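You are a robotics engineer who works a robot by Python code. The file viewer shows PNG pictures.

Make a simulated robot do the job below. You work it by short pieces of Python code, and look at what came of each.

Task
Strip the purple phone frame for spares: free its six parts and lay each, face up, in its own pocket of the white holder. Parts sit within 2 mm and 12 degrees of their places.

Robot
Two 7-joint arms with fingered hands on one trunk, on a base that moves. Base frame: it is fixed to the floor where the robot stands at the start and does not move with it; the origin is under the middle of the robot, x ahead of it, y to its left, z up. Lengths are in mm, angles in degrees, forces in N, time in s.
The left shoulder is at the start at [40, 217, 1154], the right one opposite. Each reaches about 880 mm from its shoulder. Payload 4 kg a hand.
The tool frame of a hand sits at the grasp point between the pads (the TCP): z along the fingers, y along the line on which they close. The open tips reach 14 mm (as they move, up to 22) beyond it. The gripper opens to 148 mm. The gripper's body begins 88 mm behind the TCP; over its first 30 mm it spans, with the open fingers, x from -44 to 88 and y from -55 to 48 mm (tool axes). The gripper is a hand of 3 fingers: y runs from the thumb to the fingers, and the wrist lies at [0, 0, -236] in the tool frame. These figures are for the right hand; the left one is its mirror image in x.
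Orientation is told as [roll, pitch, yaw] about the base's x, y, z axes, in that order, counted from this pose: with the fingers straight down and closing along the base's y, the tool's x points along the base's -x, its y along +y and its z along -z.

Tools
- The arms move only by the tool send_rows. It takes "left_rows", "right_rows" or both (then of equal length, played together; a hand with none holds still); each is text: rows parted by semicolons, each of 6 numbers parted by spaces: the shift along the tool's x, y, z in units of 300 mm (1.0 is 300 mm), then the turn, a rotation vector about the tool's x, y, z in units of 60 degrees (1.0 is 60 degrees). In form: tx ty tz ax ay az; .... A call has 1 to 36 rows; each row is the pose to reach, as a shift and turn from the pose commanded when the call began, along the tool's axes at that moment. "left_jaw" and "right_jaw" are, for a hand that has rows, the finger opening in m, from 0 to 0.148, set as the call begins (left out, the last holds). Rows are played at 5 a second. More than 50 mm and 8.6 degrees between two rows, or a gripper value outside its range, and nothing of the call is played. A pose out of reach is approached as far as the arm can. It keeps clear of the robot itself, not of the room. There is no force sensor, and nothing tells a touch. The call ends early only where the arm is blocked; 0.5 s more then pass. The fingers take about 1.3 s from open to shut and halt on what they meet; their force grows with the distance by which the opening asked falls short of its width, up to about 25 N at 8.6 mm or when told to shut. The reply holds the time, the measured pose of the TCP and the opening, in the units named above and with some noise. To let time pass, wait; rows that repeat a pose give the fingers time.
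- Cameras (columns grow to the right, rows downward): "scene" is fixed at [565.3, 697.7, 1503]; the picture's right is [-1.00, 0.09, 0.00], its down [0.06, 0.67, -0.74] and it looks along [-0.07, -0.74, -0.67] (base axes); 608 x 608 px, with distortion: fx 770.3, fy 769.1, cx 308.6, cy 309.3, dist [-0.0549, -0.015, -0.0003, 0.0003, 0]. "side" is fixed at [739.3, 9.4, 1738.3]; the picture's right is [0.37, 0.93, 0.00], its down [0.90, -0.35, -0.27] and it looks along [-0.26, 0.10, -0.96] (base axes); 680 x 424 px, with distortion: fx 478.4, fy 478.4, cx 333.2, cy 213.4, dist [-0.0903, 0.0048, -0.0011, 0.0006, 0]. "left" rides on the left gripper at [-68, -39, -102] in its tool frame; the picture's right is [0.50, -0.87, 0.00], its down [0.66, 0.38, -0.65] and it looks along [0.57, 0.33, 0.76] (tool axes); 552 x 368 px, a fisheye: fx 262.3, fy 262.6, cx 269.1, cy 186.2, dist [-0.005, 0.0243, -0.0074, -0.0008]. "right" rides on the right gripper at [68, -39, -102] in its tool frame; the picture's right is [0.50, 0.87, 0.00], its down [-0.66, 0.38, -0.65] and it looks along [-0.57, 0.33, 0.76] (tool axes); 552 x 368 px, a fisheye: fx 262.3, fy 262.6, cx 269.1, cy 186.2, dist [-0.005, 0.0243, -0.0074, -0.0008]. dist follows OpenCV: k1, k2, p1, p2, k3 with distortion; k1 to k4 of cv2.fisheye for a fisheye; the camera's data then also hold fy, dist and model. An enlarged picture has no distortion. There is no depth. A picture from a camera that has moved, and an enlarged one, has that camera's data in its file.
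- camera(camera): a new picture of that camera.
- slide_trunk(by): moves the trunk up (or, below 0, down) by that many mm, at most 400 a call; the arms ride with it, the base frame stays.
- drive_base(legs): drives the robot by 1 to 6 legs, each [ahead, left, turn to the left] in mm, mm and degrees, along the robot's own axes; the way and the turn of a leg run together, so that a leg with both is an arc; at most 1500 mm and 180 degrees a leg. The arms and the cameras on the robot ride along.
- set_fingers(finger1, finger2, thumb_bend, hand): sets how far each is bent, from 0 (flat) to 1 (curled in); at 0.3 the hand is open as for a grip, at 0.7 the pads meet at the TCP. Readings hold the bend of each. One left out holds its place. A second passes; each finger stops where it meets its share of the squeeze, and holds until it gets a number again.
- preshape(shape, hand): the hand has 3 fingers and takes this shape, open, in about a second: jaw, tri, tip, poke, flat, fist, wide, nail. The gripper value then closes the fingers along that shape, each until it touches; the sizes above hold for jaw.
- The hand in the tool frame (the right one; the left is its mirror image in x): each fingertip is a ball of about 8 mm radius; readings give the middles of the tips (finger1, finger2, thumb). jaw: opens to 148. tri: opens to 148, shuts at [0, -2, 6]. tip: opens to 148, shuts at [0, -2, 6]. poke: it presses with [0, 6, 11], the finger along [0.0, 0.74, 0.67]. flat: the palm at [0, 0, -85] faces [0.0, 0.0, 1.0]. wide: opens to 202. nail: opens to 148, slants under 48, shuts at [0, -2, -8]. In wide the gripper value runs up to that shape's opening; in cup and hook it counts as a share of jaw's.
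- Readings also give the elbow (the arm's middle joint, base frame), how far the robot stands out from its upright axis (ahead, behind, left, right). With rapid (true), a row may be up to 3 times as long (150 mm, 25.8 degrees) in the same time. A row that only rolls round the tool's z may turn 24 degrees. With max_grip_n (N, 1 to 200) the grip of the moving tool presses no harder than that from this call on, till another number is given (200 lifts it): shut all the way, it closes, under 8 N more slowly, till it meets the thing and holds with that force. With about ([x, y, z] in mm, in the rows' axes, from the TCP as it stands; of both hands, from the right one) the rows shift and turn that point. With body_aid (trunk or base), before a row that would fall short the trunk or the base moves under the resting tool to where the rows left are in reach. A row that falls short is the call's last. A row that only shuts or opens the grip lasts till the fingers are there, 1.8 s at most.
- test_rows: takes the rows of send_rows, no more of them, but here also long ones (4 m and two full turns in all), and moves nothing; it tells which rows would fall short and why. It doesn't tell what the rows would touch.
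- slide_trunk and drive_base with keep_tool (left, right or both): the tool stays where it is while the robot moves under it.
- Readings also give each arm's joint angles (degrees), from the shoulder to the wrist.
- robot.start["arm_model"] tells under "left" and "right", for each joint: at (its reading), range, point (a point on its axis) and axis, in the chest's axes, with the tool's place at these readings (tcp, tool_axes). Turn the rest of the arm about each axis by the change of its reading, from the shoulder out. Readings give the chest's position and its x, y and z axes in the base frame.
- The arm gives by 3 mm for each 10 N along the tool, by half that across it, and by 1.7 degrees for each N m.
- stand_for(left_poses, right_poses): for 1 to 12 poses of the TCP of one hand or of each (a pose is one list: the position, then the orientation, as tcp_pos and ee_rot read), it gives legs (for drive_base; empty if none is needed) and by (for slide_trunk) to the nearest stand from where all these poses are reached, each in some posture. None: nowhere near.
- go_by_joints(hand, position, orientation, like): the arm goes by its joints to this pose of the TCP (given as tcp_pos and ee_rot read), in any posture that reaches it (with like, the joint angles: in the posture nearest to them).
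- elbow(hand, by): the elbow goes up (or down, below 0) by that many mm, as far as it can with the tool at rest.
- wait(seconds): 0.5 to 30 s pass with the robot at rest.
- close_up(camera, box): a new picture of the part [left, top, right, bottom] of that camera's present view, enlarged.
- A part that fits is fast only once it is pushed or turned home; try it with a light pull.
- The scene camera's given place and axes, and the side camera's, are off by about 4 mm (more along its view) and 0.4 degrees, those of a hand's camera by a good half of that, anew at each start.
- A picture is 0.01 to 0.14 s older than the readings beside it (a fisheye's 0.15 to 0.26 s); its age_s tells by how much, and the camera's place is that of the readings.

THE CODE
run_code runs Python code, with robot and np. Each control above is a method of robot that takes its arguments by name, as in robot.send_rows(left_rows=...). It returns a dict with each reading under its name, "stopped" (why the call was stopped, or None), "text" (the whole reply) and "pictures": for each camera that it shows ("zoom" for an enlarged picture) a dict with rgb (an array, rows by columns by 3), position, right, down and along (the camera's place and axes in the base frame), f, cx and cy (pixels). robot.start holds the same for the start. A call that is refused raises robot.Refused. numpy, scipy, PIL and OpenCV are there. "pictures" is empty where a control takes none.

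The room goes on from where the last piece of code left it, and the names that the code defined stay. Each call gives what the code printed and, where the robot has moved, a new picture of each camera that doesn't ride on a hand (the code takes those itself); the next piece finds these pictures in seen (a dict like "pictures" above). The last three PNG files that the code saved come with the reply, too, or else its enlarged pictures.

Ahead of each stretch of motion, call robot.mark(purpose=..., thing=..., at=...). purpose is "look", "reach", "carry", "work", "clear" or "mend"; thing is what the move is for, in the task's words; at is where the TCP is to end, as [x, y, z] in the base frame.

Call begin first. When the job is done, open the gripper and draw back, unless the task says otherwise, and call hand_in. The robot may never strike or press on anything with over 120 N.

Request:
begin()

```text
The code runs in /workdir/runs/start0.
time_s: 0.0
left_tcp_pos: [499.1, 298.3, 1112.9]
left_ee_rot: [-0.1, 0.1, 0.0]
left_opening: 147.7
left_shape: jaw
left_bend: [0.3, 0.3, 0.3]
left_fingertips: [[-70.7, 40.8, 6.4], [70.7, 41.0, 6.0], [0.4, -81.8, 5.1]]
left_joint angles: [118.7, 47.0, -98.3, 90.3, -116.5, 128.5, -92.0]
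left_elbow: [278.7, 461.6, 1280.3]
right_tcp_pos: [450.2, -54.3, 1127.6]
right_ee_rot: [0.0, 0.1, -0.2]
right_opening: 148.2
right_shape: jaw
right_bend: [0.3, 0.3, 0.3]
right_fingertips: [[71.0, 40.9, 6.8], [-70.0, 41.6, 5.0], [0.2, -81.9, 5.8]]
right_joint angles: [113.5, 20.1, -84.1, 95.1, -111.2, 126.5, 123.9]
right_elbow: [363.6, -316.9, 1299.3]
trunk travel left (down, up): [-325.0, 181.0]
robot x, y, heading: [2.3, 0.2, 0.1]
stands out: [593.0, 276.0, 537.0, 376.0]
chest position: [5.0, 0.4, 1152.8]
chest axes: [[1.0, 0.0, -0.0046], [0.0, 1.0, -0.001], [0.0046, 0.001, 1.0]]
at 0 s; pictures: scene, side
```

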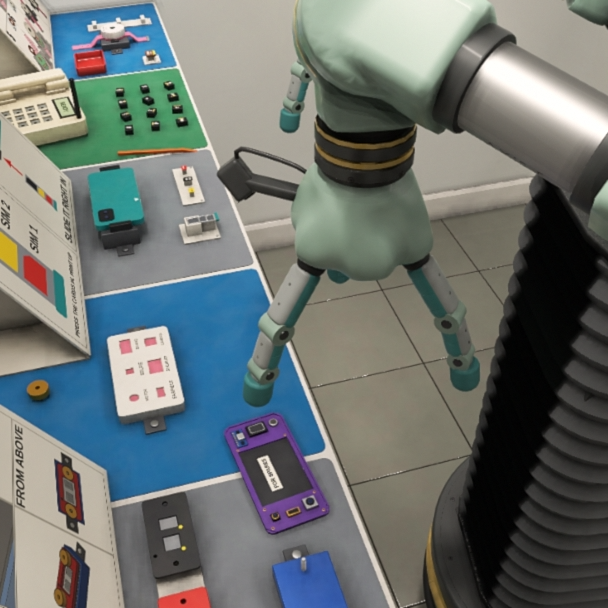

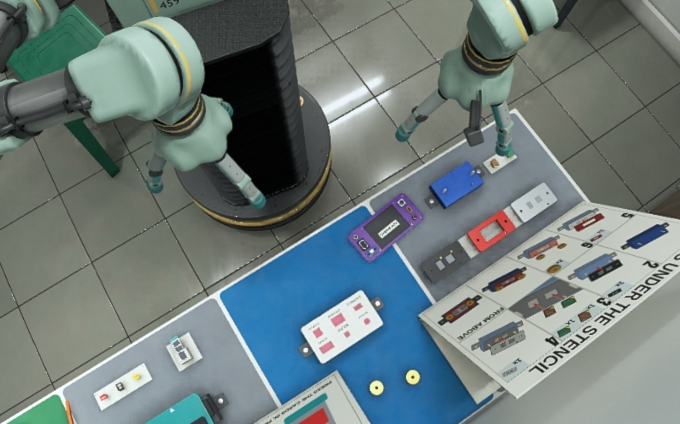

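```python
from PIL import Image
import numpy as np, cv2, json
print(robot.start.keys())
for k,v in robot.start['pictures'].items(): print(k,{a:b for a,b in v.items() if a!='rgb'})
Z={}
def cu(cam,box,name):
    r=robot.close_up(camera=cam,box=box)
    p=r['pictures']['zoom']; Z[name]=p
    Image.fromarray(p['rgb']).save(name+'.png')
    print(name,p['rgb'].shape,{a:b for a,b in p.items() if a!='rgb'})
    return p
cu('scene',[210,405,345,540],'s_ph')
cu('scene',[85,315,210,440],'s_ho')
cu('side',[335,180,435,280],'d_ph')
```

```text
dict_keys(['stopped', 'text', 'time_s', 'left_tcp_pos', 'left_ee_rot', 'left_opening', 'left_shape', 'left_bend', 'left_fingertips', 'left_joint angles', 'left_elbow', 'right_tcp_pos', 'right_ee_rot', 'right_opening', 'right_shape', 'right_bend', 'right_fingertips', 'right_joint angles', 'right_elbow', 'trunk travel left (down, up)', 'robot x, y, heading', 'stands out', 'chest position', 'chest axes', 'pictures', 'arm_model'])
scene {'position': array([ 565.3,  697.7, 1503. ]), 'right': array([-0.9959,  0.0908,  0.    ]), 'down': array([ 0.0607,  0.6664, -0.7431]), 'along': array([-0.0675, -0.7401, -0.6692]), 'f': 770.3, 'cx': 308.6, 'cy': 309.3, 'fy': 769.1, 'dist': array([-0.0549, -0.015 , -0.0003,  0.0003,  0.    ]), 'model': 'radial', 'age_s': 0.097}
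right {'position': array([ 381.2,  -93. , 1228.4]), 'right': array([-4.981e-01,  8.671e-01,  4.000e-04]), 'down': array([0.657 , 0.3771, 0.6528]), 'along': array([ 0.5659,  0.3255, -0.7575]), 'f': 262.3, 'cx': 269.1, 'cy': 186.2, 'fy': 262.6, 'dist': array([-0.005 ,  0.0243, -0.0074, -0.0008]), 'model': 'fisheye', 'age_s': 0.221}
left {'position': array([ 566. ,  258.2, 1215.7]), 'right': array([-0.4986, -0.8669,  0.0018]), 'down': array([-0.6558,  0.3786,  0.6531]), 'along': array([-0.5669,  0.3244, -0.7573]), 'f': 262.3, 'cx': 269.1, 'cy': 186.2, 'fy': 262.6, 'dist': array([-0.005 ,  0.0243, -0.0074, -0.0008]), 'model': 'fisheye', 'age_s': 0.247}
side {'position': array([ 739.3,    9.4, 1738.3]), 'right': array([0.3653, 0.9309, 0.    ]), 'down': array([ 0.8952, -0.3513, -0.2742]), 'along': array([-0.2553,  0.1002, -0.9617]), 'f': 478.4, 'cx': 333.2, 'cy': 213.4, 'fy': 478.4, 'dist': array([-0.0903,  0.0048, -0.0011,  0.0006,  0.    ]), 'model': 'radial', 'age_s': 0.099}
s_ph (608, 608, 3) {'position': array([ 565.3,  697.7, 1503. ]), 'right': array([-0.9959,  0.0908,  0.    ]), 'down': array([ 0.0607,  0.6664, -0.7431]), 'along': array([-0.0675, -0.7401, -0.6692]), 'f': 3429.5, 'cx': 443.3, 'cy': -427.3, 'age_s': 0.097}
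s_ho (608, 608, 3) {'position': array([ 565.3,  697.7, 1503. ]), 'right': array([-0.9959,  0.0908,  0.    ]), 'down': array([ 0.0607,  0.6664, -0.7431]), 'along': array([-0.0675, -0.7401, -0.6692]), 'f': 3705.4, 'cx': 1082.8, 'cy': -27.0, 'age_s': 0.097}
d_ph (423, 680, 3) {'position': array([ 739.3,    9.4, 1738.3]), 'right': array([0.3653, 0.9309, 0.    ]), 'down': array([ 0.8952, -0.3513, -0.2742]), 'along': array([-0.2553,  0.1002, -0.9617]), 'f': 2013.4, 'cx': 120.7, 'cy': 141.0, 'age_s': 0.099}
at 0 s; pictures: s_ph.png, s_ho.png, d_ph.png
```

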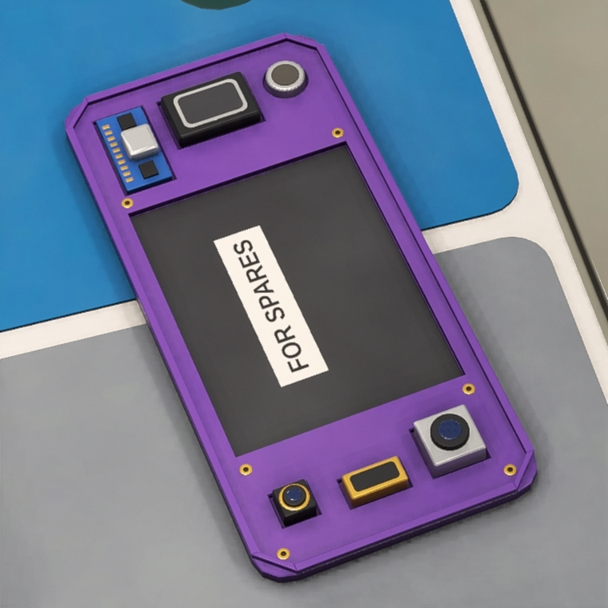

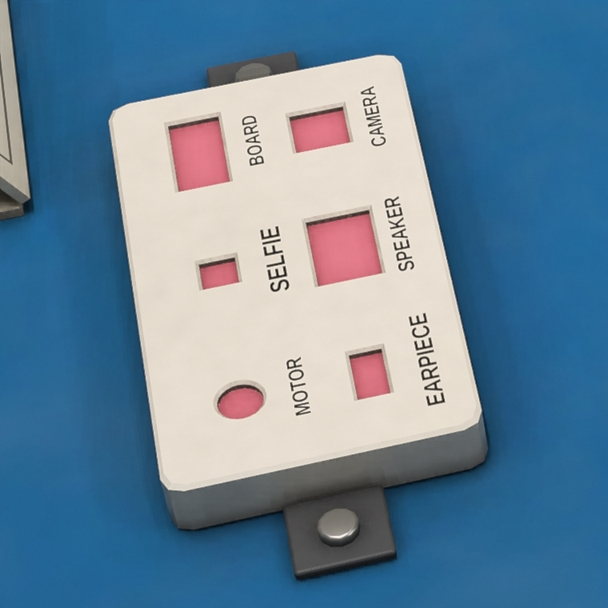

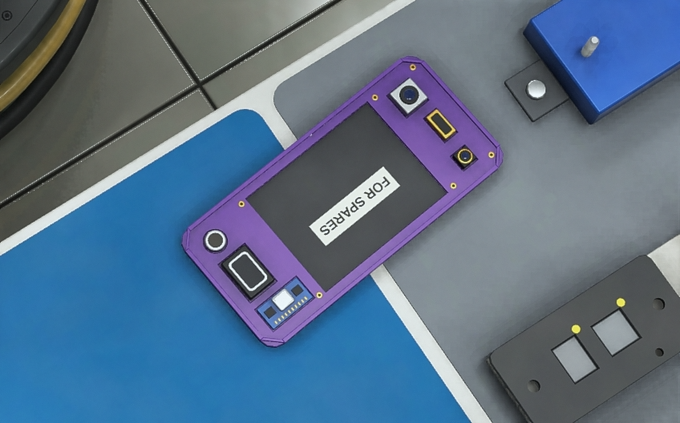

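```python
cu('side',[290,280,395,375],'d_ho')
cu('scene',[222,408,292,458],'s_ph_a')
cu('scene',[260,485,330,540],'s_ph_b')
```

```text
d_ho (423, 680, 3) {'position': array([ 739.3,    9.4, 1738.3]), 'right': array([0.3653, 0.9309, 0.    ]), 'down': array([ 0.8952, -0.3513, -0.2742]), 'along': array([-0.2553,  0.1002, -0.9617]), 'f': 2087.0, 'cx': 298.8, 'cy': -291.1, 'age_s': 0.099}
s_ph_a (608, 608, 3) {'position': array([ 565.3,  697.7, 1503. ]), 'right': array([-0.9959,  0.0908,  0.    ]), 'down': array([ 0.0607,  0.6664, -0.7431]), 'along': array([-0.0675, -0.7401, -0.6692]), 'f': 6663.7, 'cx': 751.4, 'cy': -770.3, 'age_s': 0.097}
s_ph_b (608, 608, 3) {'position': array([ 565.3,  697.7, 1503. ]), 'right': array([-0.9959,  0.0908,  0.    ]), 'down': array([ 0.0607,  0.6664, -0.7431]), 'along': array([-0.0675, -0.7401, -0.6692]), 'f': 6655.8, 'cx': 422.1, 'cy': -1462.5, 'age_s': 0.097}
at 0 s; pictures: d_ho.png, s_ph_a.png, s_ph_b.png
```

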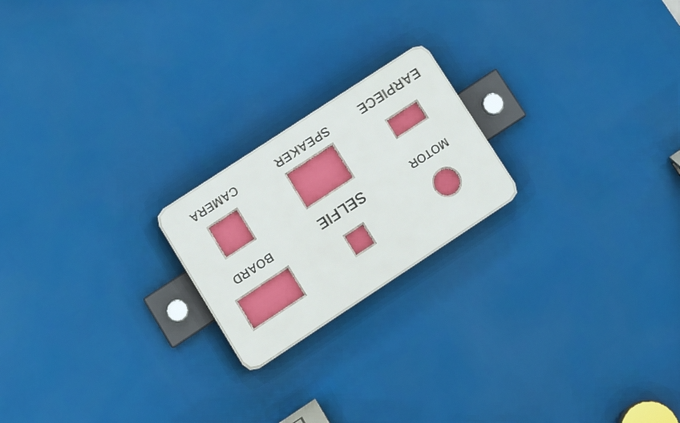

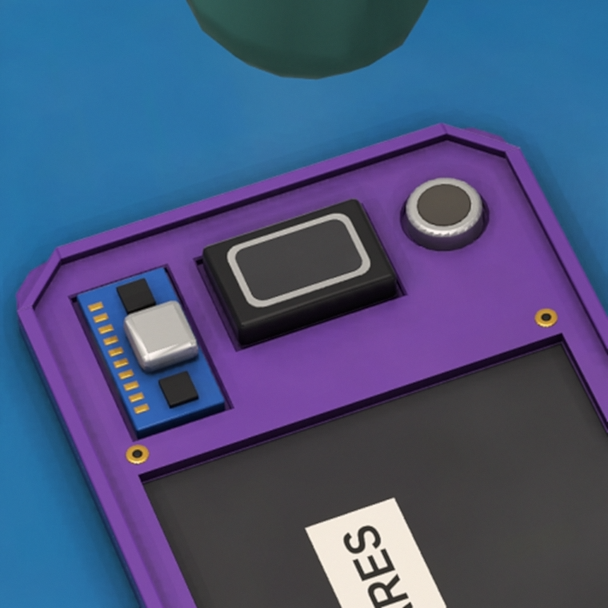

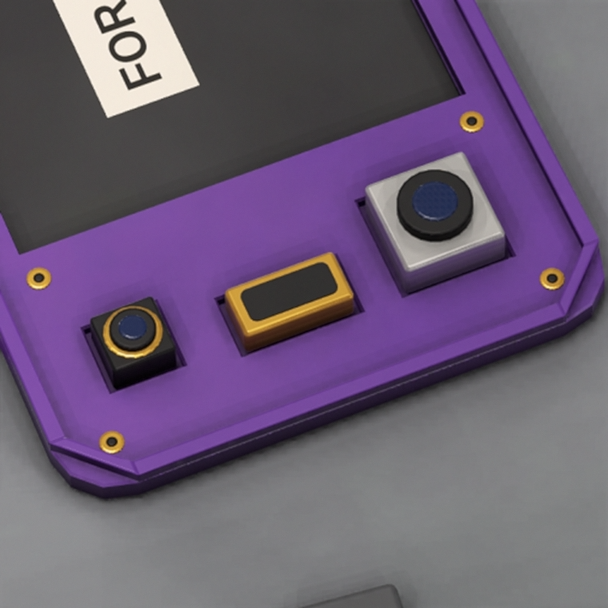

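```python
for c in ['left','right']:
    p=robot.camera(camera=c)['pictures'][c]; Z['st_'+c]=p
    Image.fromarray(p['rgb']).resize((1104,736),Image.LANCZOS).save('st_'+c+'.png')
print(json.dumps(robot.start['arm_model'],default=lambda o:o.tolist()))
```

```text
{"left": {"at": [118.71, 47.0, -98.26, 90.27, -116.55, 128.54, -92.04], "range": [[-66.0, 170.0], [-23.0, 147.0], [-147.0, 147.0], [2.0, 144.0], [-164.0, 164.0], [-164.0, 164.0], [-172.0, 172.0]], "point": [[34.7, 145.2, 1.1], [34.7, 215.4, 1.2], [100.0, 295.5, 37.5], [273.7, 462.1, 128.9], [354.0, 423.7, 158.6], [486.2, 295.5, 200.7], [486.7, 295.6, 145.7]], "axis": [[0.0, -1.0, -0.001], [-0.4844, -0.0009, 0.8749], [-0.5966, -0.7311, -0.3311], [0.3874, 0.0989, -0.9166], [-0.7, 0.6785, -0.2226], [-0.0354, 0.8649, 0.5006], [-0.0088, -0.0009, 1.0]], "slides": [false, false, false, false, false, false, false], "tcp": [488.3, 295.7, -35.0], "tool_axes": [[-1.0, -0.0001, -0.0088], [-0.0001, 1.0, 0.0009], [0.0088, 0.0009, -1.0]]}, "right": {"at": [113.51, 20.14, -84.05, 95.08, -111.21, 126.45, 123.88], "range": [[-66.0, 170.0], [-23.0, 147.0], [-147.0, 147.0], [2.0, 144.0], [-164.0, 164.0], [-164.0, 164.0], [-172.0, 172.0]], "point": [[34.7, -147.6, 0.8], [34.7, -217.7, 0.8], [128.8, -255.5, 42.2], [356.6, -315.6, 145.9], [400.4, -238.0, 175.6], [437.1, -56.6, 213.3], [437.5, -56.5, 158.3]], "axis": [[0.0, -1.0, -0.001], [0.4032, 0.0009, -0.9151], [0.8592, -0.3447, 0.3782], [-0.4337, -0.0982, 0.8957], [0.1945, 0.9604, 0.1994], [-0.4771, 0.7216, -0.5016], [0.0073, 0.0028, -1.0]], "slides": [false, false, false, false, false, false, false], "tcp": [438.8, -55.9, -22.4], "tool_axes": [[-1.0, 0.0027, -0.0073], [0.0027, 1.0, 0.0028], [0.0073, 0.0028, -1.0]]}}
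at 0 s; pictures: st_left.png, st_right.png
```

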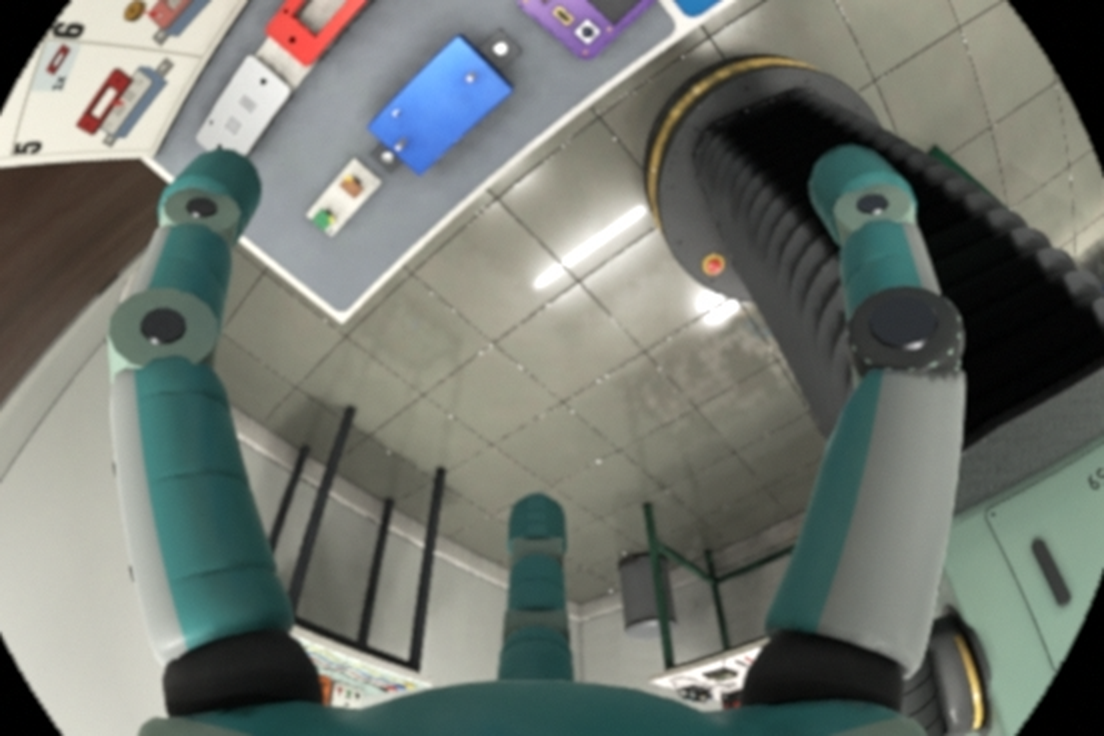

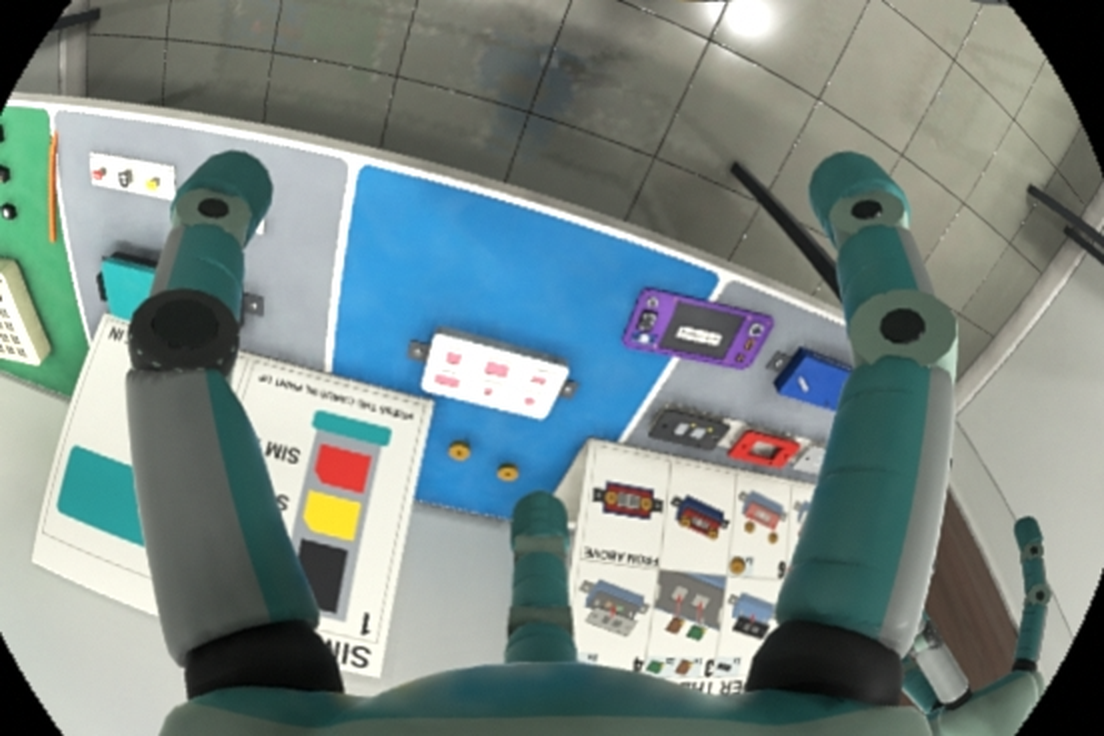

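```python
cu('right',[305,135,395,195],'r_ph')
cu('right',[200,155,295,218],'r_ho')
cu('left',[255,0,335,40],'l_ph')
```

```text
r_ph (552, 552, 3) {'position': array([ 381.2,  -93. , 1228.4]), 'right': array([-4.981e-01,  8.671e-01,  4.000e-04]), 'down': array([0.657 , 0.3771, 0.6528]), 'along': array([ 0.5659,  0.3255, -0.7575]), 'f': 1415.7, 'cx': -195.5, 'cy': 401.8, 'age_s': 0.221}
r_ho (552, 552, 3) {'position': array([ 381.2,  -93. , 1228.4]), 'right': array([-4.981e-01,  8.671e-01,  4.000e-04]), 'down': array([0.657 , 0.3771, 0.6528]), 'along': array([ 0.5659,  0.3255, -0.7575]), 'f': 1490.2, 'cx': 403.7, 'cy': 274.0, 'age_s': 0.221}
l_ph (552, 552, 3) {'position': array([ 566. ,  258.2, 1215.7]), 'right': array([-0.4986, -0.8669,  0.0018]), 'down': array([-0.6558,  0.3786,  0.6531]), 'along': array([-0.5669,  0.3244, -0.7573]), 'f': 1468.9, 'cx': 95.0, 'cy': 1378.0, 'age_s': 0.247}
at 0 s; pictures: r_ph.png, r_ho.png, l_ph.png
```

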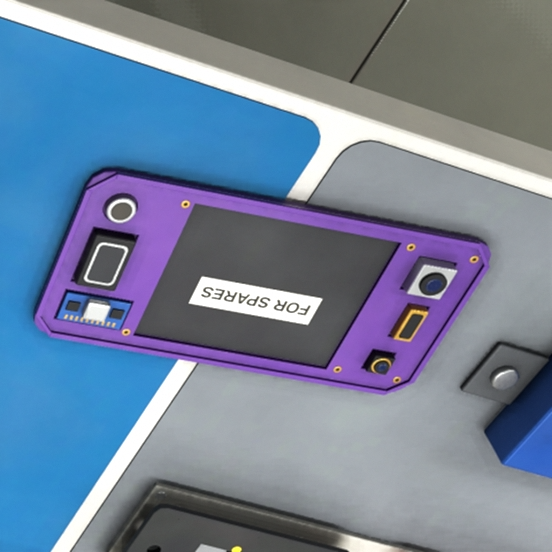

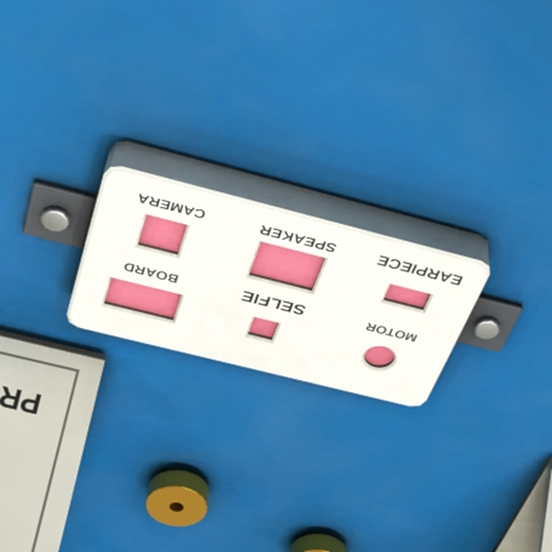

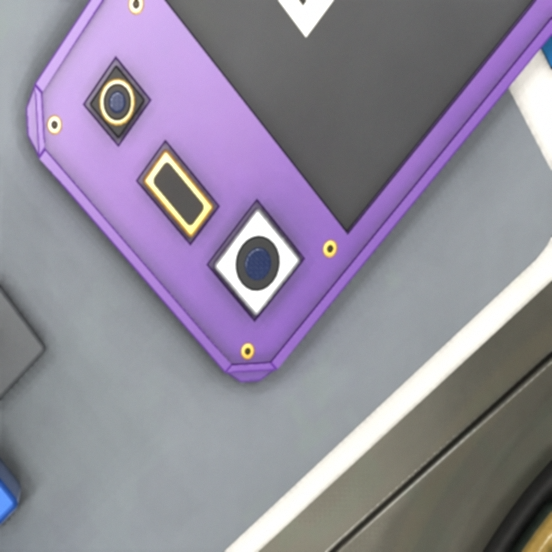

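```python
def ray(p,uv):
    u,v=uv
    d=p['along']+p['right']*(u-p['cx'])/p['f']+p['down']*(v-p['cy'])/p.get('fy',p['f'])
    return np.array(p['position'],float),d/np.linalg.norm(d)
def proj(p,X):
    d=np.asarray(X,float)-p['position']
    z=d@p['along']
    return np.stack([p['cx']+p['f']*(d@p['right'])/z,p['cy']+p['f']*(d@p['down'])/z],-1)
def tri(obs):
    A=np.zeros((3,3));b=np.zeros(3)
    for p,uv in obs:
        o,d=ray(p,uv);M=np.eye(3)-np.outer(d,d);A+=M;b+=M@o
    X=np.linalg.solve(A,b)
    res=[]
    for p,uv in obs:
        o,d=ray(p,uv);res.append(np.linalg.norm(np.cross(X-o,d)))
    return X,np.round(res,2)
def onz(p,uv,z):
    o,d=ray(p,uv);return o+d*(z-o[2])/d[2]
def ringc(p,uv,r=9):
    im=p['rgb'].astype(float);u,v=int(round(uv[0])),int(round(uv[1]))
    y0,y1,x0,x1=max(0,v-r),v+r+1,max(0,u-r),u+r+1
    w=im[y0:y1,x0:x1]; s=w[...,1]-w[...,2]
    m=(s>(np.median(s)+ (s.max()-np.median(s))*0.35)).astype(np.uint8)
    pts=np.argwhere(m)[:,::-1].astype(np.float32)
    h=cv2.convexHull(pts);M=cv2.moments(h)
    return np.array([x0+M['m10']/M['m00'],y0+M['m01']/M['m00']])
rings={'s_ph':dict(A=(127,203),B=(337,132),C=(468,388),D=(510,469),E=(245,469),F=(283,553)),
'd_ph':dict(A=(318,295),B=(241,204),C=(374,97),D=(412,67),E=(453,186),F=(491,155)),
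'r_ph':dict(A=(126,331),B=(185,204),C=(411,247),D=(473,259),E=(337,369),F=(397,380)),
'l_ph':dict(C=(330,248),D=(247,351),F=(54,124))}
for n in rings:
    for k in rings[n]: rings[n][k]=ringc(Z[n],rings[n][k],12 if n=='l_ph' else 9)
np.set_printoptions(precision=2,suppress=True,linewidth=160)
for k in 'ABCDEF':
    print(k,*tri([(Z[n],rings[n][k]) for n in rings if k in rings[n]]), '| s+d',*tri([(Z[n],rings[n][k]) for n in ['s_ph','d_ph']]),'| s+r',*tri([(Z[n],rings[n][k]) for n in ['s_ph','r_ph']]))
hp={'s_ho':dict(cam=(320,128),brd=(199,153),spk=(344,247),sel=(219,274),ear=(370,372),mot=(240,400)),
'd_ho':dict(cam=(232,232),brd=(270,297),spk=(319,176),sel=(360,239),ear=(406,119),mot=(447,181)),
'r_ho':dict(cam=(162,235),brd=(142,300),spk=(287,267),sel=(263,329),ear=(407,298),mot=(379,357))}
for k in hp['s_ho']:
    print(k,*tri([(Z[n],hp[n][k]) for n in hp]))
```

```text
A [596.89 166.24 820.49] [1.68 1.07 1.38] | s+d [596.2  165.53 817.91] [0.69 0.69] | s+r [596.67 166.96 820.97] [1.38 1.38]
B [543.7  149.77 821.08] [1.69 1.79 1.4 ] | s+d [543.03 148.52 818.01] [0.99 0.99] | s+r [543.22 150.86 821.95] [1.1 1.1]
C [519.23 226.48 819.77] [3.2  2.67 2.86 2.48] | s+d [517.52 225.04 814.07] [1.38 1.38] | s+r [517.85 229.14 821.26] [1.23 1.23]
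D [511.6  250.35 820.66] [2.78 0.47 1.56 3.05] | s+d [510.01 250.48 817.86] [1.01 1.01] | s+r [510.49 252.05 821.33] [1.25 1.25]
E [571.93 243.87 818.88] [2.28 2.57 2.  ] | s+d [571.19 242.5  814.26] [1.26 1.26] | s+r [571.29 245.4  820.11] [1.46 1.46]
F [565.38 267.44 821.38] [3.39 1.94 2.42 3.08] | s+d [563.7  266.71 816.24] [1.22 1.22] | s+r [563.89 269.79 822.58] [1.44 1.44]
cam [701.32  -4.54 832.  ] [2.08 1.66 1.77]
brd [731.91   1.22 831.9 ] [2.4  2.   2.16]
spk [692.97  38.65 831.81] [2.31 2.29 2.09]
sel [723.5   44.88 831.66] [2.41 1.96 2.04]
ear [684.29  81.97 832.35] [2.33 2.3  2.06]
mot [714.8   88.01 832.09] [2.17 1.88 1.85]
at 0 s; pictures: none, as the robot has not moved
```

```python
import time
S=robot.start['pictures']
def rayd(p,uv):
    K=np.array([[p['f'],0,p['cx']],[0,p.get('fy',p['f']),p['cy']],[0,0,1]])
    pt=np.array([[uv]],float)
    if p.get('model')=='fisheye': n=cv2.fisheye.undistortPoints(pt,K,np.array(p['dist']))[0,0]
    elif p.get('model')=='radial': n=cv2.undistortPoints(pt,K,np.array(p['dist']))[0,0]
    else: n=np.array([(uv[0]-p['cx'])/p['f'],(uv[1]-p['cy'])/p['f']])
    d=p['along']+p['right']*n[0]+p['down']*n[1]
    return np.array(p['position'],float),d/np.linalg.norm(d)
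ray=rayd
print('SIM corner',tri([(S['scene'],(90,355)),(S['side'],(338,371)),(S['right'],(217,200))]))
print('stencil corner',tri([(S['scene'],(105,470)),(S['side'],(419,316)),(S['right'],(295,219))]))
print('SIM top',tri([(S['right'],(190,339)),(S['scene'],(-60,190))]))
print('stencil top',tri([(S['side'],(517,398)),(S['right'],(283,345))]))
for uv in [(215,294),(365,203),(515,111),(55,392)]: print('edge',onz(S['side'],uv,812))
for uv in [(377,387),(413,377)]: print('nut',onz(S['side'],uv,818))
for uv in [(430,185),(467,162),(483,181),(446,208)]: print('blue',onz(S['side'],uv,828))
for hand in ['left','right']:
  for yaws in ([18,11],[108,101],[-72,-79],[-162,-169]):
    poses=[[540,130,820,0,0,yaws[0]],[520,240,820,0,0,yaws[0]],[732,1,832,0,0,yaws[1]],[715,88,832,0,0,yaws[1]],[732,1,900,0,0,yaws[1]]]
    try:
        r=robot.stand_for(**{hand+'_poses':poses}); print(hand,yaws,r['text'])
    except Exception as e: print(hand,yaws,e)
```

```text
SIM corner (array([777.9 ,   2.99, 819.84]), array([1.88, 2.03, 0.66]))
stencil corner (array([741.11, 182.59, 821.93]), array([2.22, 2.  , 0.82]))
SIM top (array([ 874.37,   24.64, 1092.31]), array([6.57, 6.57]))
stencil top (array([ 887.27,  222.36, 1071.8 ]), array([9.48, 9.48]))
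edge [ 560.97 -166.67  812.  ]
edge [496.54 173.9  812.  ]
edge [422.17 560.01 812.  ]
edge [ 629.31 -516.08  812.  ]
nut [832.88  58.96 818.  ]
nut [841.24 127.57 818.  ]
blue [513.58 308.03 828.  ]
blue [495.92 400.56 828.  ]
blue [545.29 413.1  828.  ]
blue [569.45 317.71 828.  ]
left [18, 11] legs: [[225.0, -75.0, 0.0]]
by: 0.0
left [108, 101] legs: [[225.0, -75.0, 0.0]]
by: 0.0
left [-72, -79] legs: [[225.0, -75.0, 0.0]]
by: 0.0
left [-162, -169] legs: [[225.0, -75.0, 0.0]]
by: 0.0
right [18, 11] legs: [[225.0, 75.0, 0.0]]
by: 0.0
right [108, 101] legs: [[225.0, 75.0, 0.0]]
by: 0.0
right [-72, -79] legs: [[225.0, 75.0, 0.0]]
by: 0.0
right [-162, -169] legs: [[225.0, 75.0, 0.0]]
by: 0.0
at 0 s; pictures: scene, side
```

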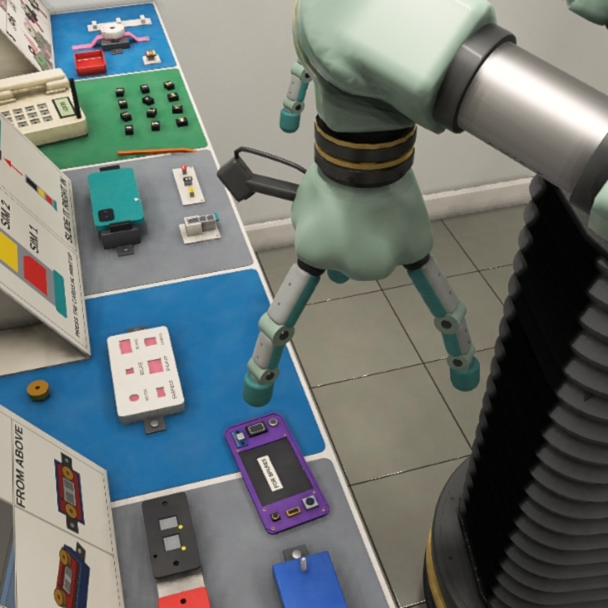

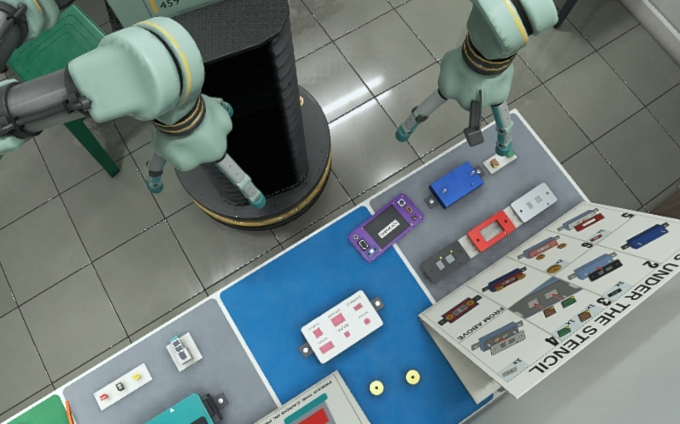

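```python
# rough part sizes from the oblique scene zooms (top-face corners), deck plane z=820
def show(name,pts,z):
    P=np.array([onz(Z[name],uv,z) for uv in pts]); 
    e=[P[(i+1)%len(P)]-P[i] for i in range(len(P))]
    print('  c',P.mean(0),'len',np.round([np.linalg.norm(x) for x in e],1),'ang',np.round([np.degrees(np.arctan2(x[1],x[0])) for x in e],1))
    return P
print('cam top');show('s_ph_b',[(364,186),(465,152),(506,236),(405,272)],824)
print('ear top');show('s_ph_b',[(224,288),(334,250),(355,295),(245,333)],823)
print('sel top');show('s_ph_b',[(90,316),(152,295),(175,347),(112,369)],823)
print('spk top');show('s_ph_a',[(202,246),(360,198),(396,273),(240,322)],823)
print('brd top');show('s_ph_a',[(77,293),(165,266),(225,403),(137,431)],820)
print('brd block');show('s_ph_a',[(123,315),(180,298),(199,343),(143,361)],823)
print('mot');show('s_ph_a',[(405,207),(443,178),(482,207),(443,237)],823)
print('pockets in frame');show('s_ph_a',[(69,297),(168,267),(233,408),(134,439)],820);show('s_ph_a',[(195,257),(360,206),(406,295),(237,349)],820)
show('s_ph_b',[(355,199),(470,160),(516,256),(403,296)],820);show('s_ph_b',[(215,297),(335,256),(364,311),(242,356)],820);show('s_ph_b',[(80,327),(155,301),(186,366),(110,393)],820)
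print('holder pockets')
for n,pts in dict(cam=[(208,227),(239,207),(257,238),(226,258)],brd=[(235,299),(288,265),(306,294),(253,329)],spk=[(285,175),(333,143),(354,177),(305,209)],sel=[(344,235),(364,222),(376,243),(356,256)],ear=[(386,119),(416,100),(427,119),(397,138)]).items():
    print(n);show('d_ho',pts,832)
# ortho views
def ortho(p,c,ang,z,w,h,s):
    a=np.radians(ang);ex=np.array([np.cos(a),np.sin(a),0]);ey=np.array([-np.sin(a),np.cos(a),0])
    U,V=np.meshgrid((np.arange(int(w*s))-w*s/2)/s,(h*s/2-np.arange(int(h*s)))/s)
    X=np.array([c[0],c[1],z])+U[...,None]*ex+V[...,None]*ey
    uv=proj(p,X).astype(np.float32)
    return cv2.remap(p['rgb'],uv[...,0],uv[...,1],cv2.INTER_CUBIC)
cu('side',[345,190,428,268],'d_ph2')
Image.fromarray(ortho(Z['d_ph2'],(555,194),108,820,160,90,7)).save('o1.png')
cu('scene',[105,325,185,385],'s_ho_a')
cu('scene',[110,360,190,420],'s_ho_b')
```

```text
cam top
  c [522.34 243.74 824.  ] len [13.  12.7 13.  12.9] ang [-163.6  107.1   17.3  -72.8]
ear top
  c [540.4  252.52 823.  ] len [14.   6.7 13.9  6.6] ang [-163.3  107.2   16.6  -72.2]
sel top
  c [559.22 256.3  823.  ] len [7.8 7.6 7.9 7.7] ang [-163.6  107.2   16.9  -73.5]
spk top
  c [573.45 139.78 823.  ] len [21.8 13.6 21.4 13.8] ang [-163.5  107.4   16.9  -70.9]
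brd top
  c [593.21 150.09 820.  ] len [12.  24.2 11.8 24.2] ang [-163.3  107.    16.9  -72.5]
brd block
  c [591.68 149.63 823.  ] len [7.7 7.9 7.6 8.1] ang [-164.   106.4   17.4  -72.7]
mot
  c [554.34 132.74 823.  ] len [6.9 7.2 7.1 7.2] ang [-139.7  131.9   40.3  -49.5]
pockets in frame
  c [593.23 150.82 820.  ] len [13.5 25.  13.3 25.1] ang [-163.6  107.9   16.6  -71.6]
  c [573.6  140.13 820.  ] len [22.9 16.3 23.2 16.4] ang [-163.2  108.8   17.2  -72.4]
  c [522.17 243.32 820.  ] len [14.9 14.5 14.5 14.6] ang [-163.5  106.7   17.1  -71.9]
  c [540.48 252.39 820.  ] len [15.3  8.3 15.6  8.7] ang [-163.5  109.7   17.9  -72.5]
  c [559.26 256.38 820.  ] len [9.4 9.6 9.5 9.7] ang [-163.2  108.7   17.1  -71.8]
holder pockets
cam
  c [702.07  -5.99 832.  ] len [15.4 14.9 15.3 14.8] ang [ 100.8    9.7  -79.3 -170. ]
brd
  c [732.22  -0.5  832.  ] len [26.  13.9 26.2 14.2] ang [ 100.4   11.3  -79.  -169.1]
spk
  c [693.78  36.61 832.  ] len [24.4 16.7 24.7 16.4] ang [ 101.7   10.6  -79.  -170.3]
sel
  c [724.17  43.03 832.  ] len [10.   9.9 10.   9.9] ang [ 100.7    8.7  -79.4 -171.2]
ear
  c [685.27  80.09 832.  ] len [15.2  9.2 15.2  9.2] ang [ 100.3    8.3  -79.7 -171.5]
d_ph2 (423, 680, 3) {'position': array([ 739.3,    9.4, 1738.3]), 'right': array([0.37, 0.93, 0.  ]), 'down': array([ 0.9 , -0.35, -0.27]), 'along': array([-0.26,  0.1 , -0.96]), 'f': 2585.7, 'cx': 50.5, 'cy': 126.5, 'age_s': 0.099}
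s_ho_a (608, 608, 3) {'position': array([ 565.3,  697.7, 1503. ]), 'right': array([-1.  ,  0.09,  0.  ]), 'down': array([ 0.06,  0.67, -0.74]), 'along': array([-0.07, -0.74, -0.67]), 'f': 5797.2, 'cx': 1539.7, 'cy': -42.1, 'age_s': 0.097}
s_ho_b (608, 608, 3) {'position': array([ 565.3,  697.7, 1503. ]), 'right': array([-1.  ,  0.09,  0.  ]), 'down': array([ 0.06,  0.67, -0.74]), 'along': array([-0.07, -0.74, -0.67]), 'f': 5791.2, 'cx': 1501.1, 'cy': -306.3, 'age_s': 0.097}
at 0 s; pictures: o1.png, s_ho_a.png, s_ho_b.png
```

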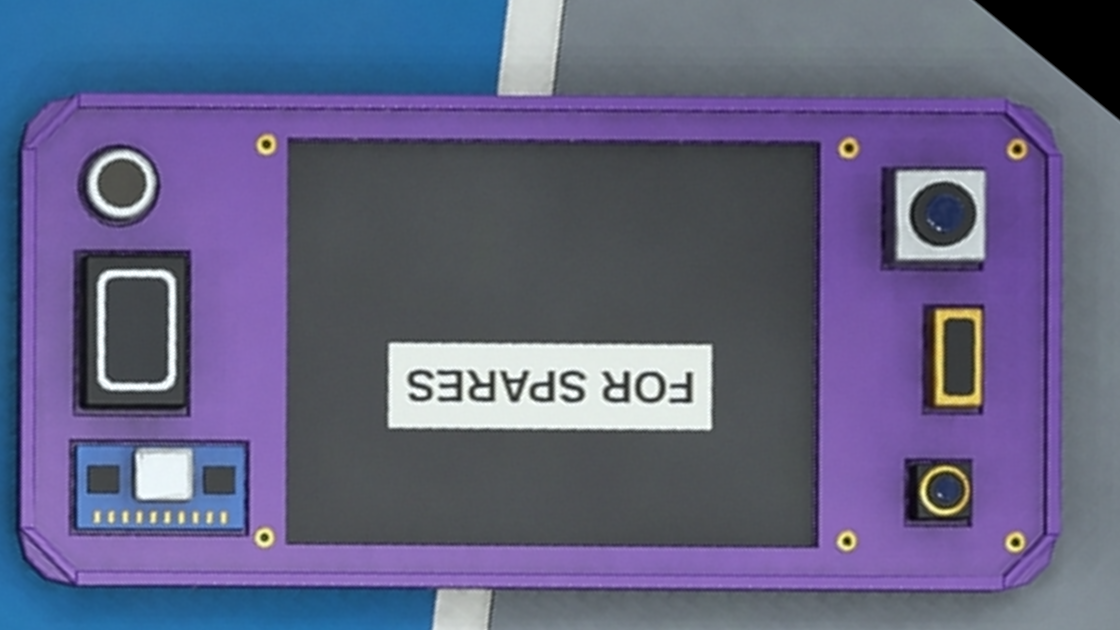

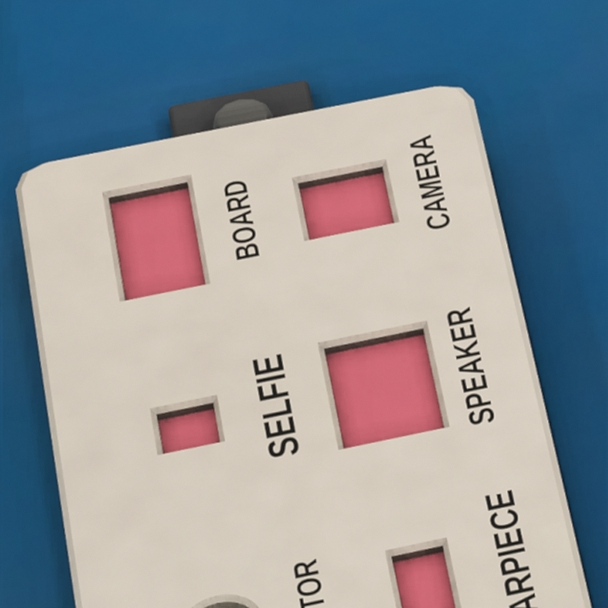

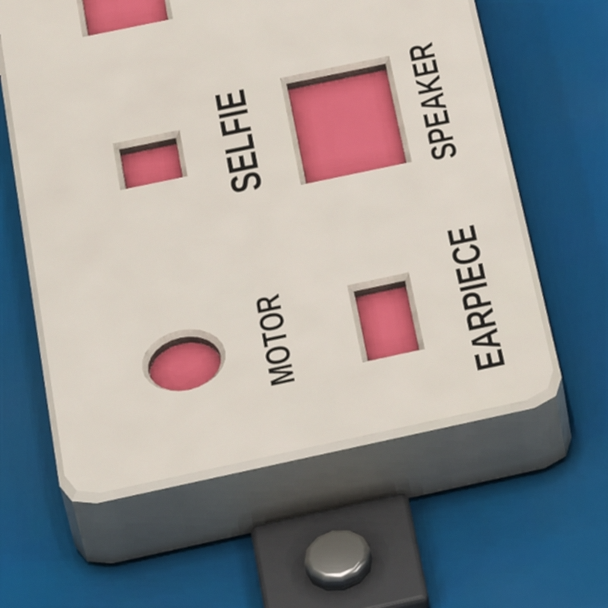

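```python
from scipy.spatial.transform import Rotation as Rot
R0=np.diag([-1.,1,-1])
def Rm(rpy): return Rot.from_euler('xyz',rpy,degrees=True).as_matrix()@R0
def rpy(R): return Rot.from_matrix(R@R0).as_euler('xyz',degrees=True)
robot.mark(purpose='reach',thing='parts in the purple phone frame',at=[659,148,1113])
r=robot.drive_base(legs=[[160,-150,0]])
print(r['text'])
r=robot.preshape(shape='nail',hand='left')
print(r['text'])
last=r
p=robot.camera(camera='left')['pictures']['left']; Z['l1']=p
Image.fromarray(p['rgb']).resize((1104,736),Image.LANCZOS).save('l1.png')
```

```text
time_s: 2.2
left_tcp_pos: [659.7, 145.4, 1111.5]
left_ee_rot: [-0.1, 0.2, -0.1]
left_opening: 147.7
left_shape: jaw
left_bend: [0.3, 0.3, 0.3]
left_fingertips: [[-70.7, 40.8, 6.4], [70.7, 41.0, 6.0], [0.4, -81.8, 5.1]]
left_joint angles: [118.6, 46.9, -98.3, 90.2, -116.5, 128.6, -92.1]
left_elbow: [441.7, 310.5, 1284.0]
right_tcp_pos: [612.3, -205.3, 1124.2]
right_ee_rot: [0.2, 0.3, -0.2]
right_opening: 148.2
right_shape: jaw
right_bend: [0.3, 0.3, 0.3]
right_fingertips: [[71.0, 40.9, 6.8], [-70.0, 41.6, 5.0], [0.2, -81.9, 5.8]]
right_joint angles: [113.5, 20.1, -84.2, 94.9, -111.2, 126.5, 123.7]
right_elbow: [521.6, -463.0, 1300.4]
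trunk travel left (down, up): [-325.0, 181.0]
robot x, y, heading: [159.5, -148.4, 0.0]
stands out: [595.0, 276.0, 535.0, 378.0]
chest position: [166.2, -150.6, 1153.9]
chest axes: [[1.0, -0.0007, -0.0061], [0.0007, 1.0, 0.0001], [0.0061, -0.0001, 1.0]]
time_s: 3.1
left_tcp_pos: [658.5, 146.8, 1111.2]
left_ee_rot: [-0.2, 0.1, 0.0]
left_opening: 147.7
left_shape: nail
left_bend: [0.3, 0.3, 0.3]
left_fingertips: [[-70.7, 40.8, 6.4], [70.7, 41.0, 6.0], [0.4, -81.8, 5.1]]
left_joint angles: [118.6, 47.0, -98.2, 90.2, -116.5, 128.5, -92.0]
left_elbow: [441.6, 313.5, 1279.5]
right_tcp_pos: [609.1, -204.3, 1126.0]
right_ee_rot: [0.1, 0.2, -0.2]
right_opening: 148.2
right_shape: jaw
right_bend: [0.3, 0.3, 0.3]
right_fingertips: [[71.0, 40.9, 6.8], [-70.0, 41.6, 5.0], [0.2, -81.9, 5.8]]
right_joint angles: [113.5, 20.1, -84.2, 94.9, -111.2, 126.5, 123.7]
right_elbow: [521.6, -463.0, 1300.4]
trunk travel left (down, up): [-325.0, 181.0]
robot x, y, heading: [159.3, -148.3, 0.0]
stands out: [593.0, 276.0, 537.0, 376.0]
chest position: [164.7, -148.7, 1153.1]
chest axes: [[1.0, -0.0004, -0.0045], [0.0004, 1.0, -0.0011], [0.0045, 0.0011, 1.0]]
at 3 s; pictures: scene, side, l1.png
```

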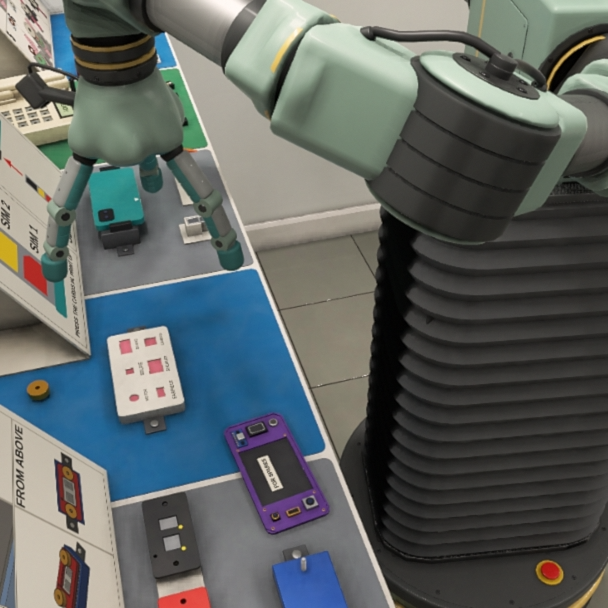

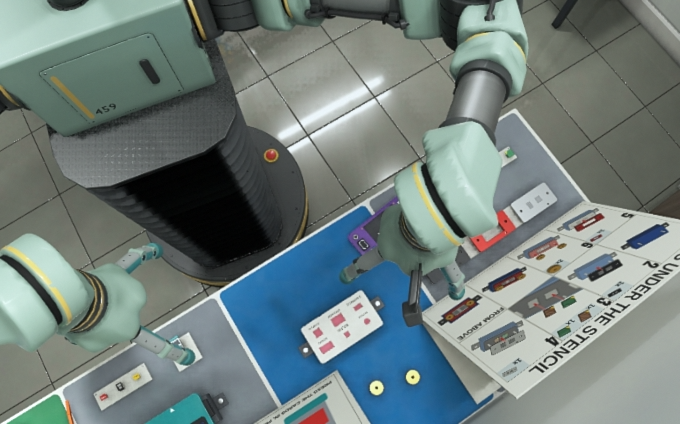

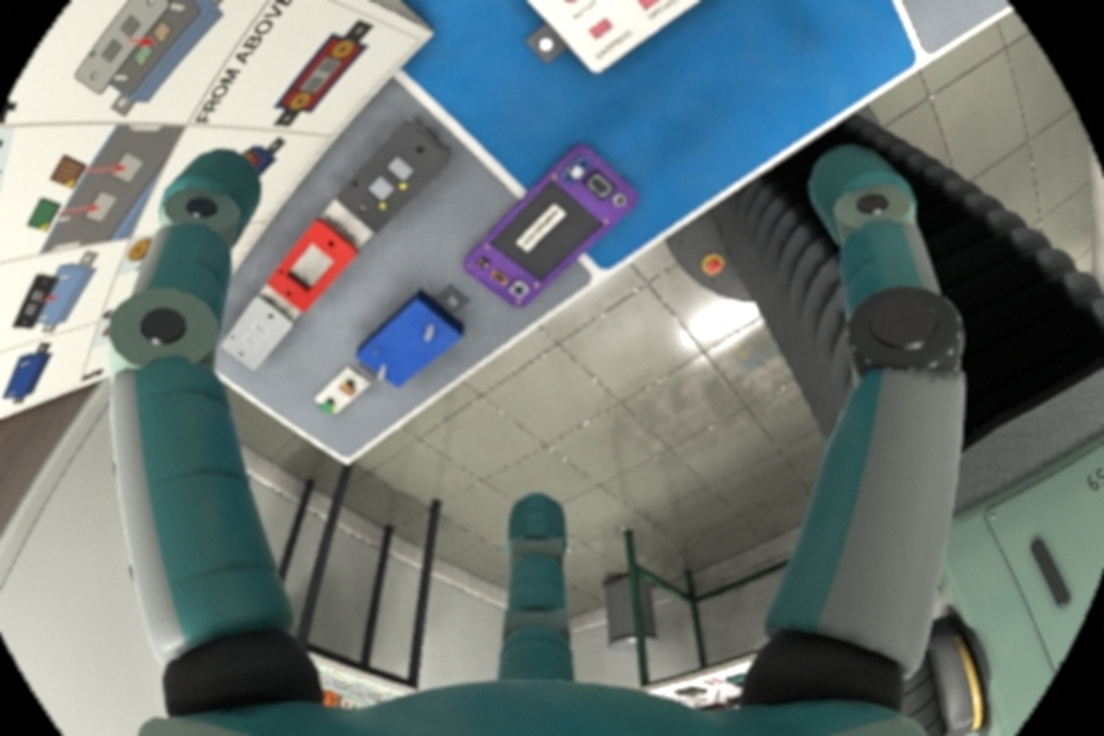

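```python
for i in range(4):
    r=robot.camera(camera='left'); p=r['pictures']['left']
    print([k for k in r.keys()] if i==0 else '', r.get('left_tcp_pos'),r.get('left_ee_rot'),p['position'],p['along'].round(4).tolist())
print(r['text'])
cu('left',[225,65,325,160],'l1_ph')
cu('right',[330,60,460,190],'r1')
p=robot.camera(camera='right')['pictures']['right']; Z['r1f']=p
Image.fromarray(p['rgb']).resize((1104,736),Image.LANCZOS).save('r1f.png')
```

```text
['stopped', 'text', 'taken', 'pictures'] None None [ 726.8  106.7 1213.1] [-0.5673, 0.3256, -0.7564]
 None None [ 726.8  106.7 1213.1] [-0.5673, 0.3256, -0.7564]
 None None [ 726.8  106.7 1213.1] [-0.5673, 0.3256, -0.7564]
 None None [ 726.8  106.7 1213.1] [-0.5673, 0.3256, -0.7564]
taken
l1_ph (552, 552, 3) {'position': array([ 726.8,  106.7, 1213.1]), 'right': array([-0.5 , -0.87,  0.  ]), 'down': array([-0.65,  0.38,  0.65]), 'along': array([-0.57,  0.33, -0.76]), 'f': 1324.6, 'cx': 242.6, 'cy': 677.1, 'age_s': 0.232}
r1 (552, 552, 3) {'position': array([ 541. , -244.6, 1228.1]), 'right': array([-0.5 ,  0.87,  0.  ]), 'down': array([0.66, 0.38, 0.65]), 'along': array([ 0.56,  0.33, -0.76]), 'f': 740.2, 'cx': -175.2, 'cy': 509.4, 'age_s': 0.206}
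at 3 s; pictures: l1_ph.png, r1.png, r1f.png
```

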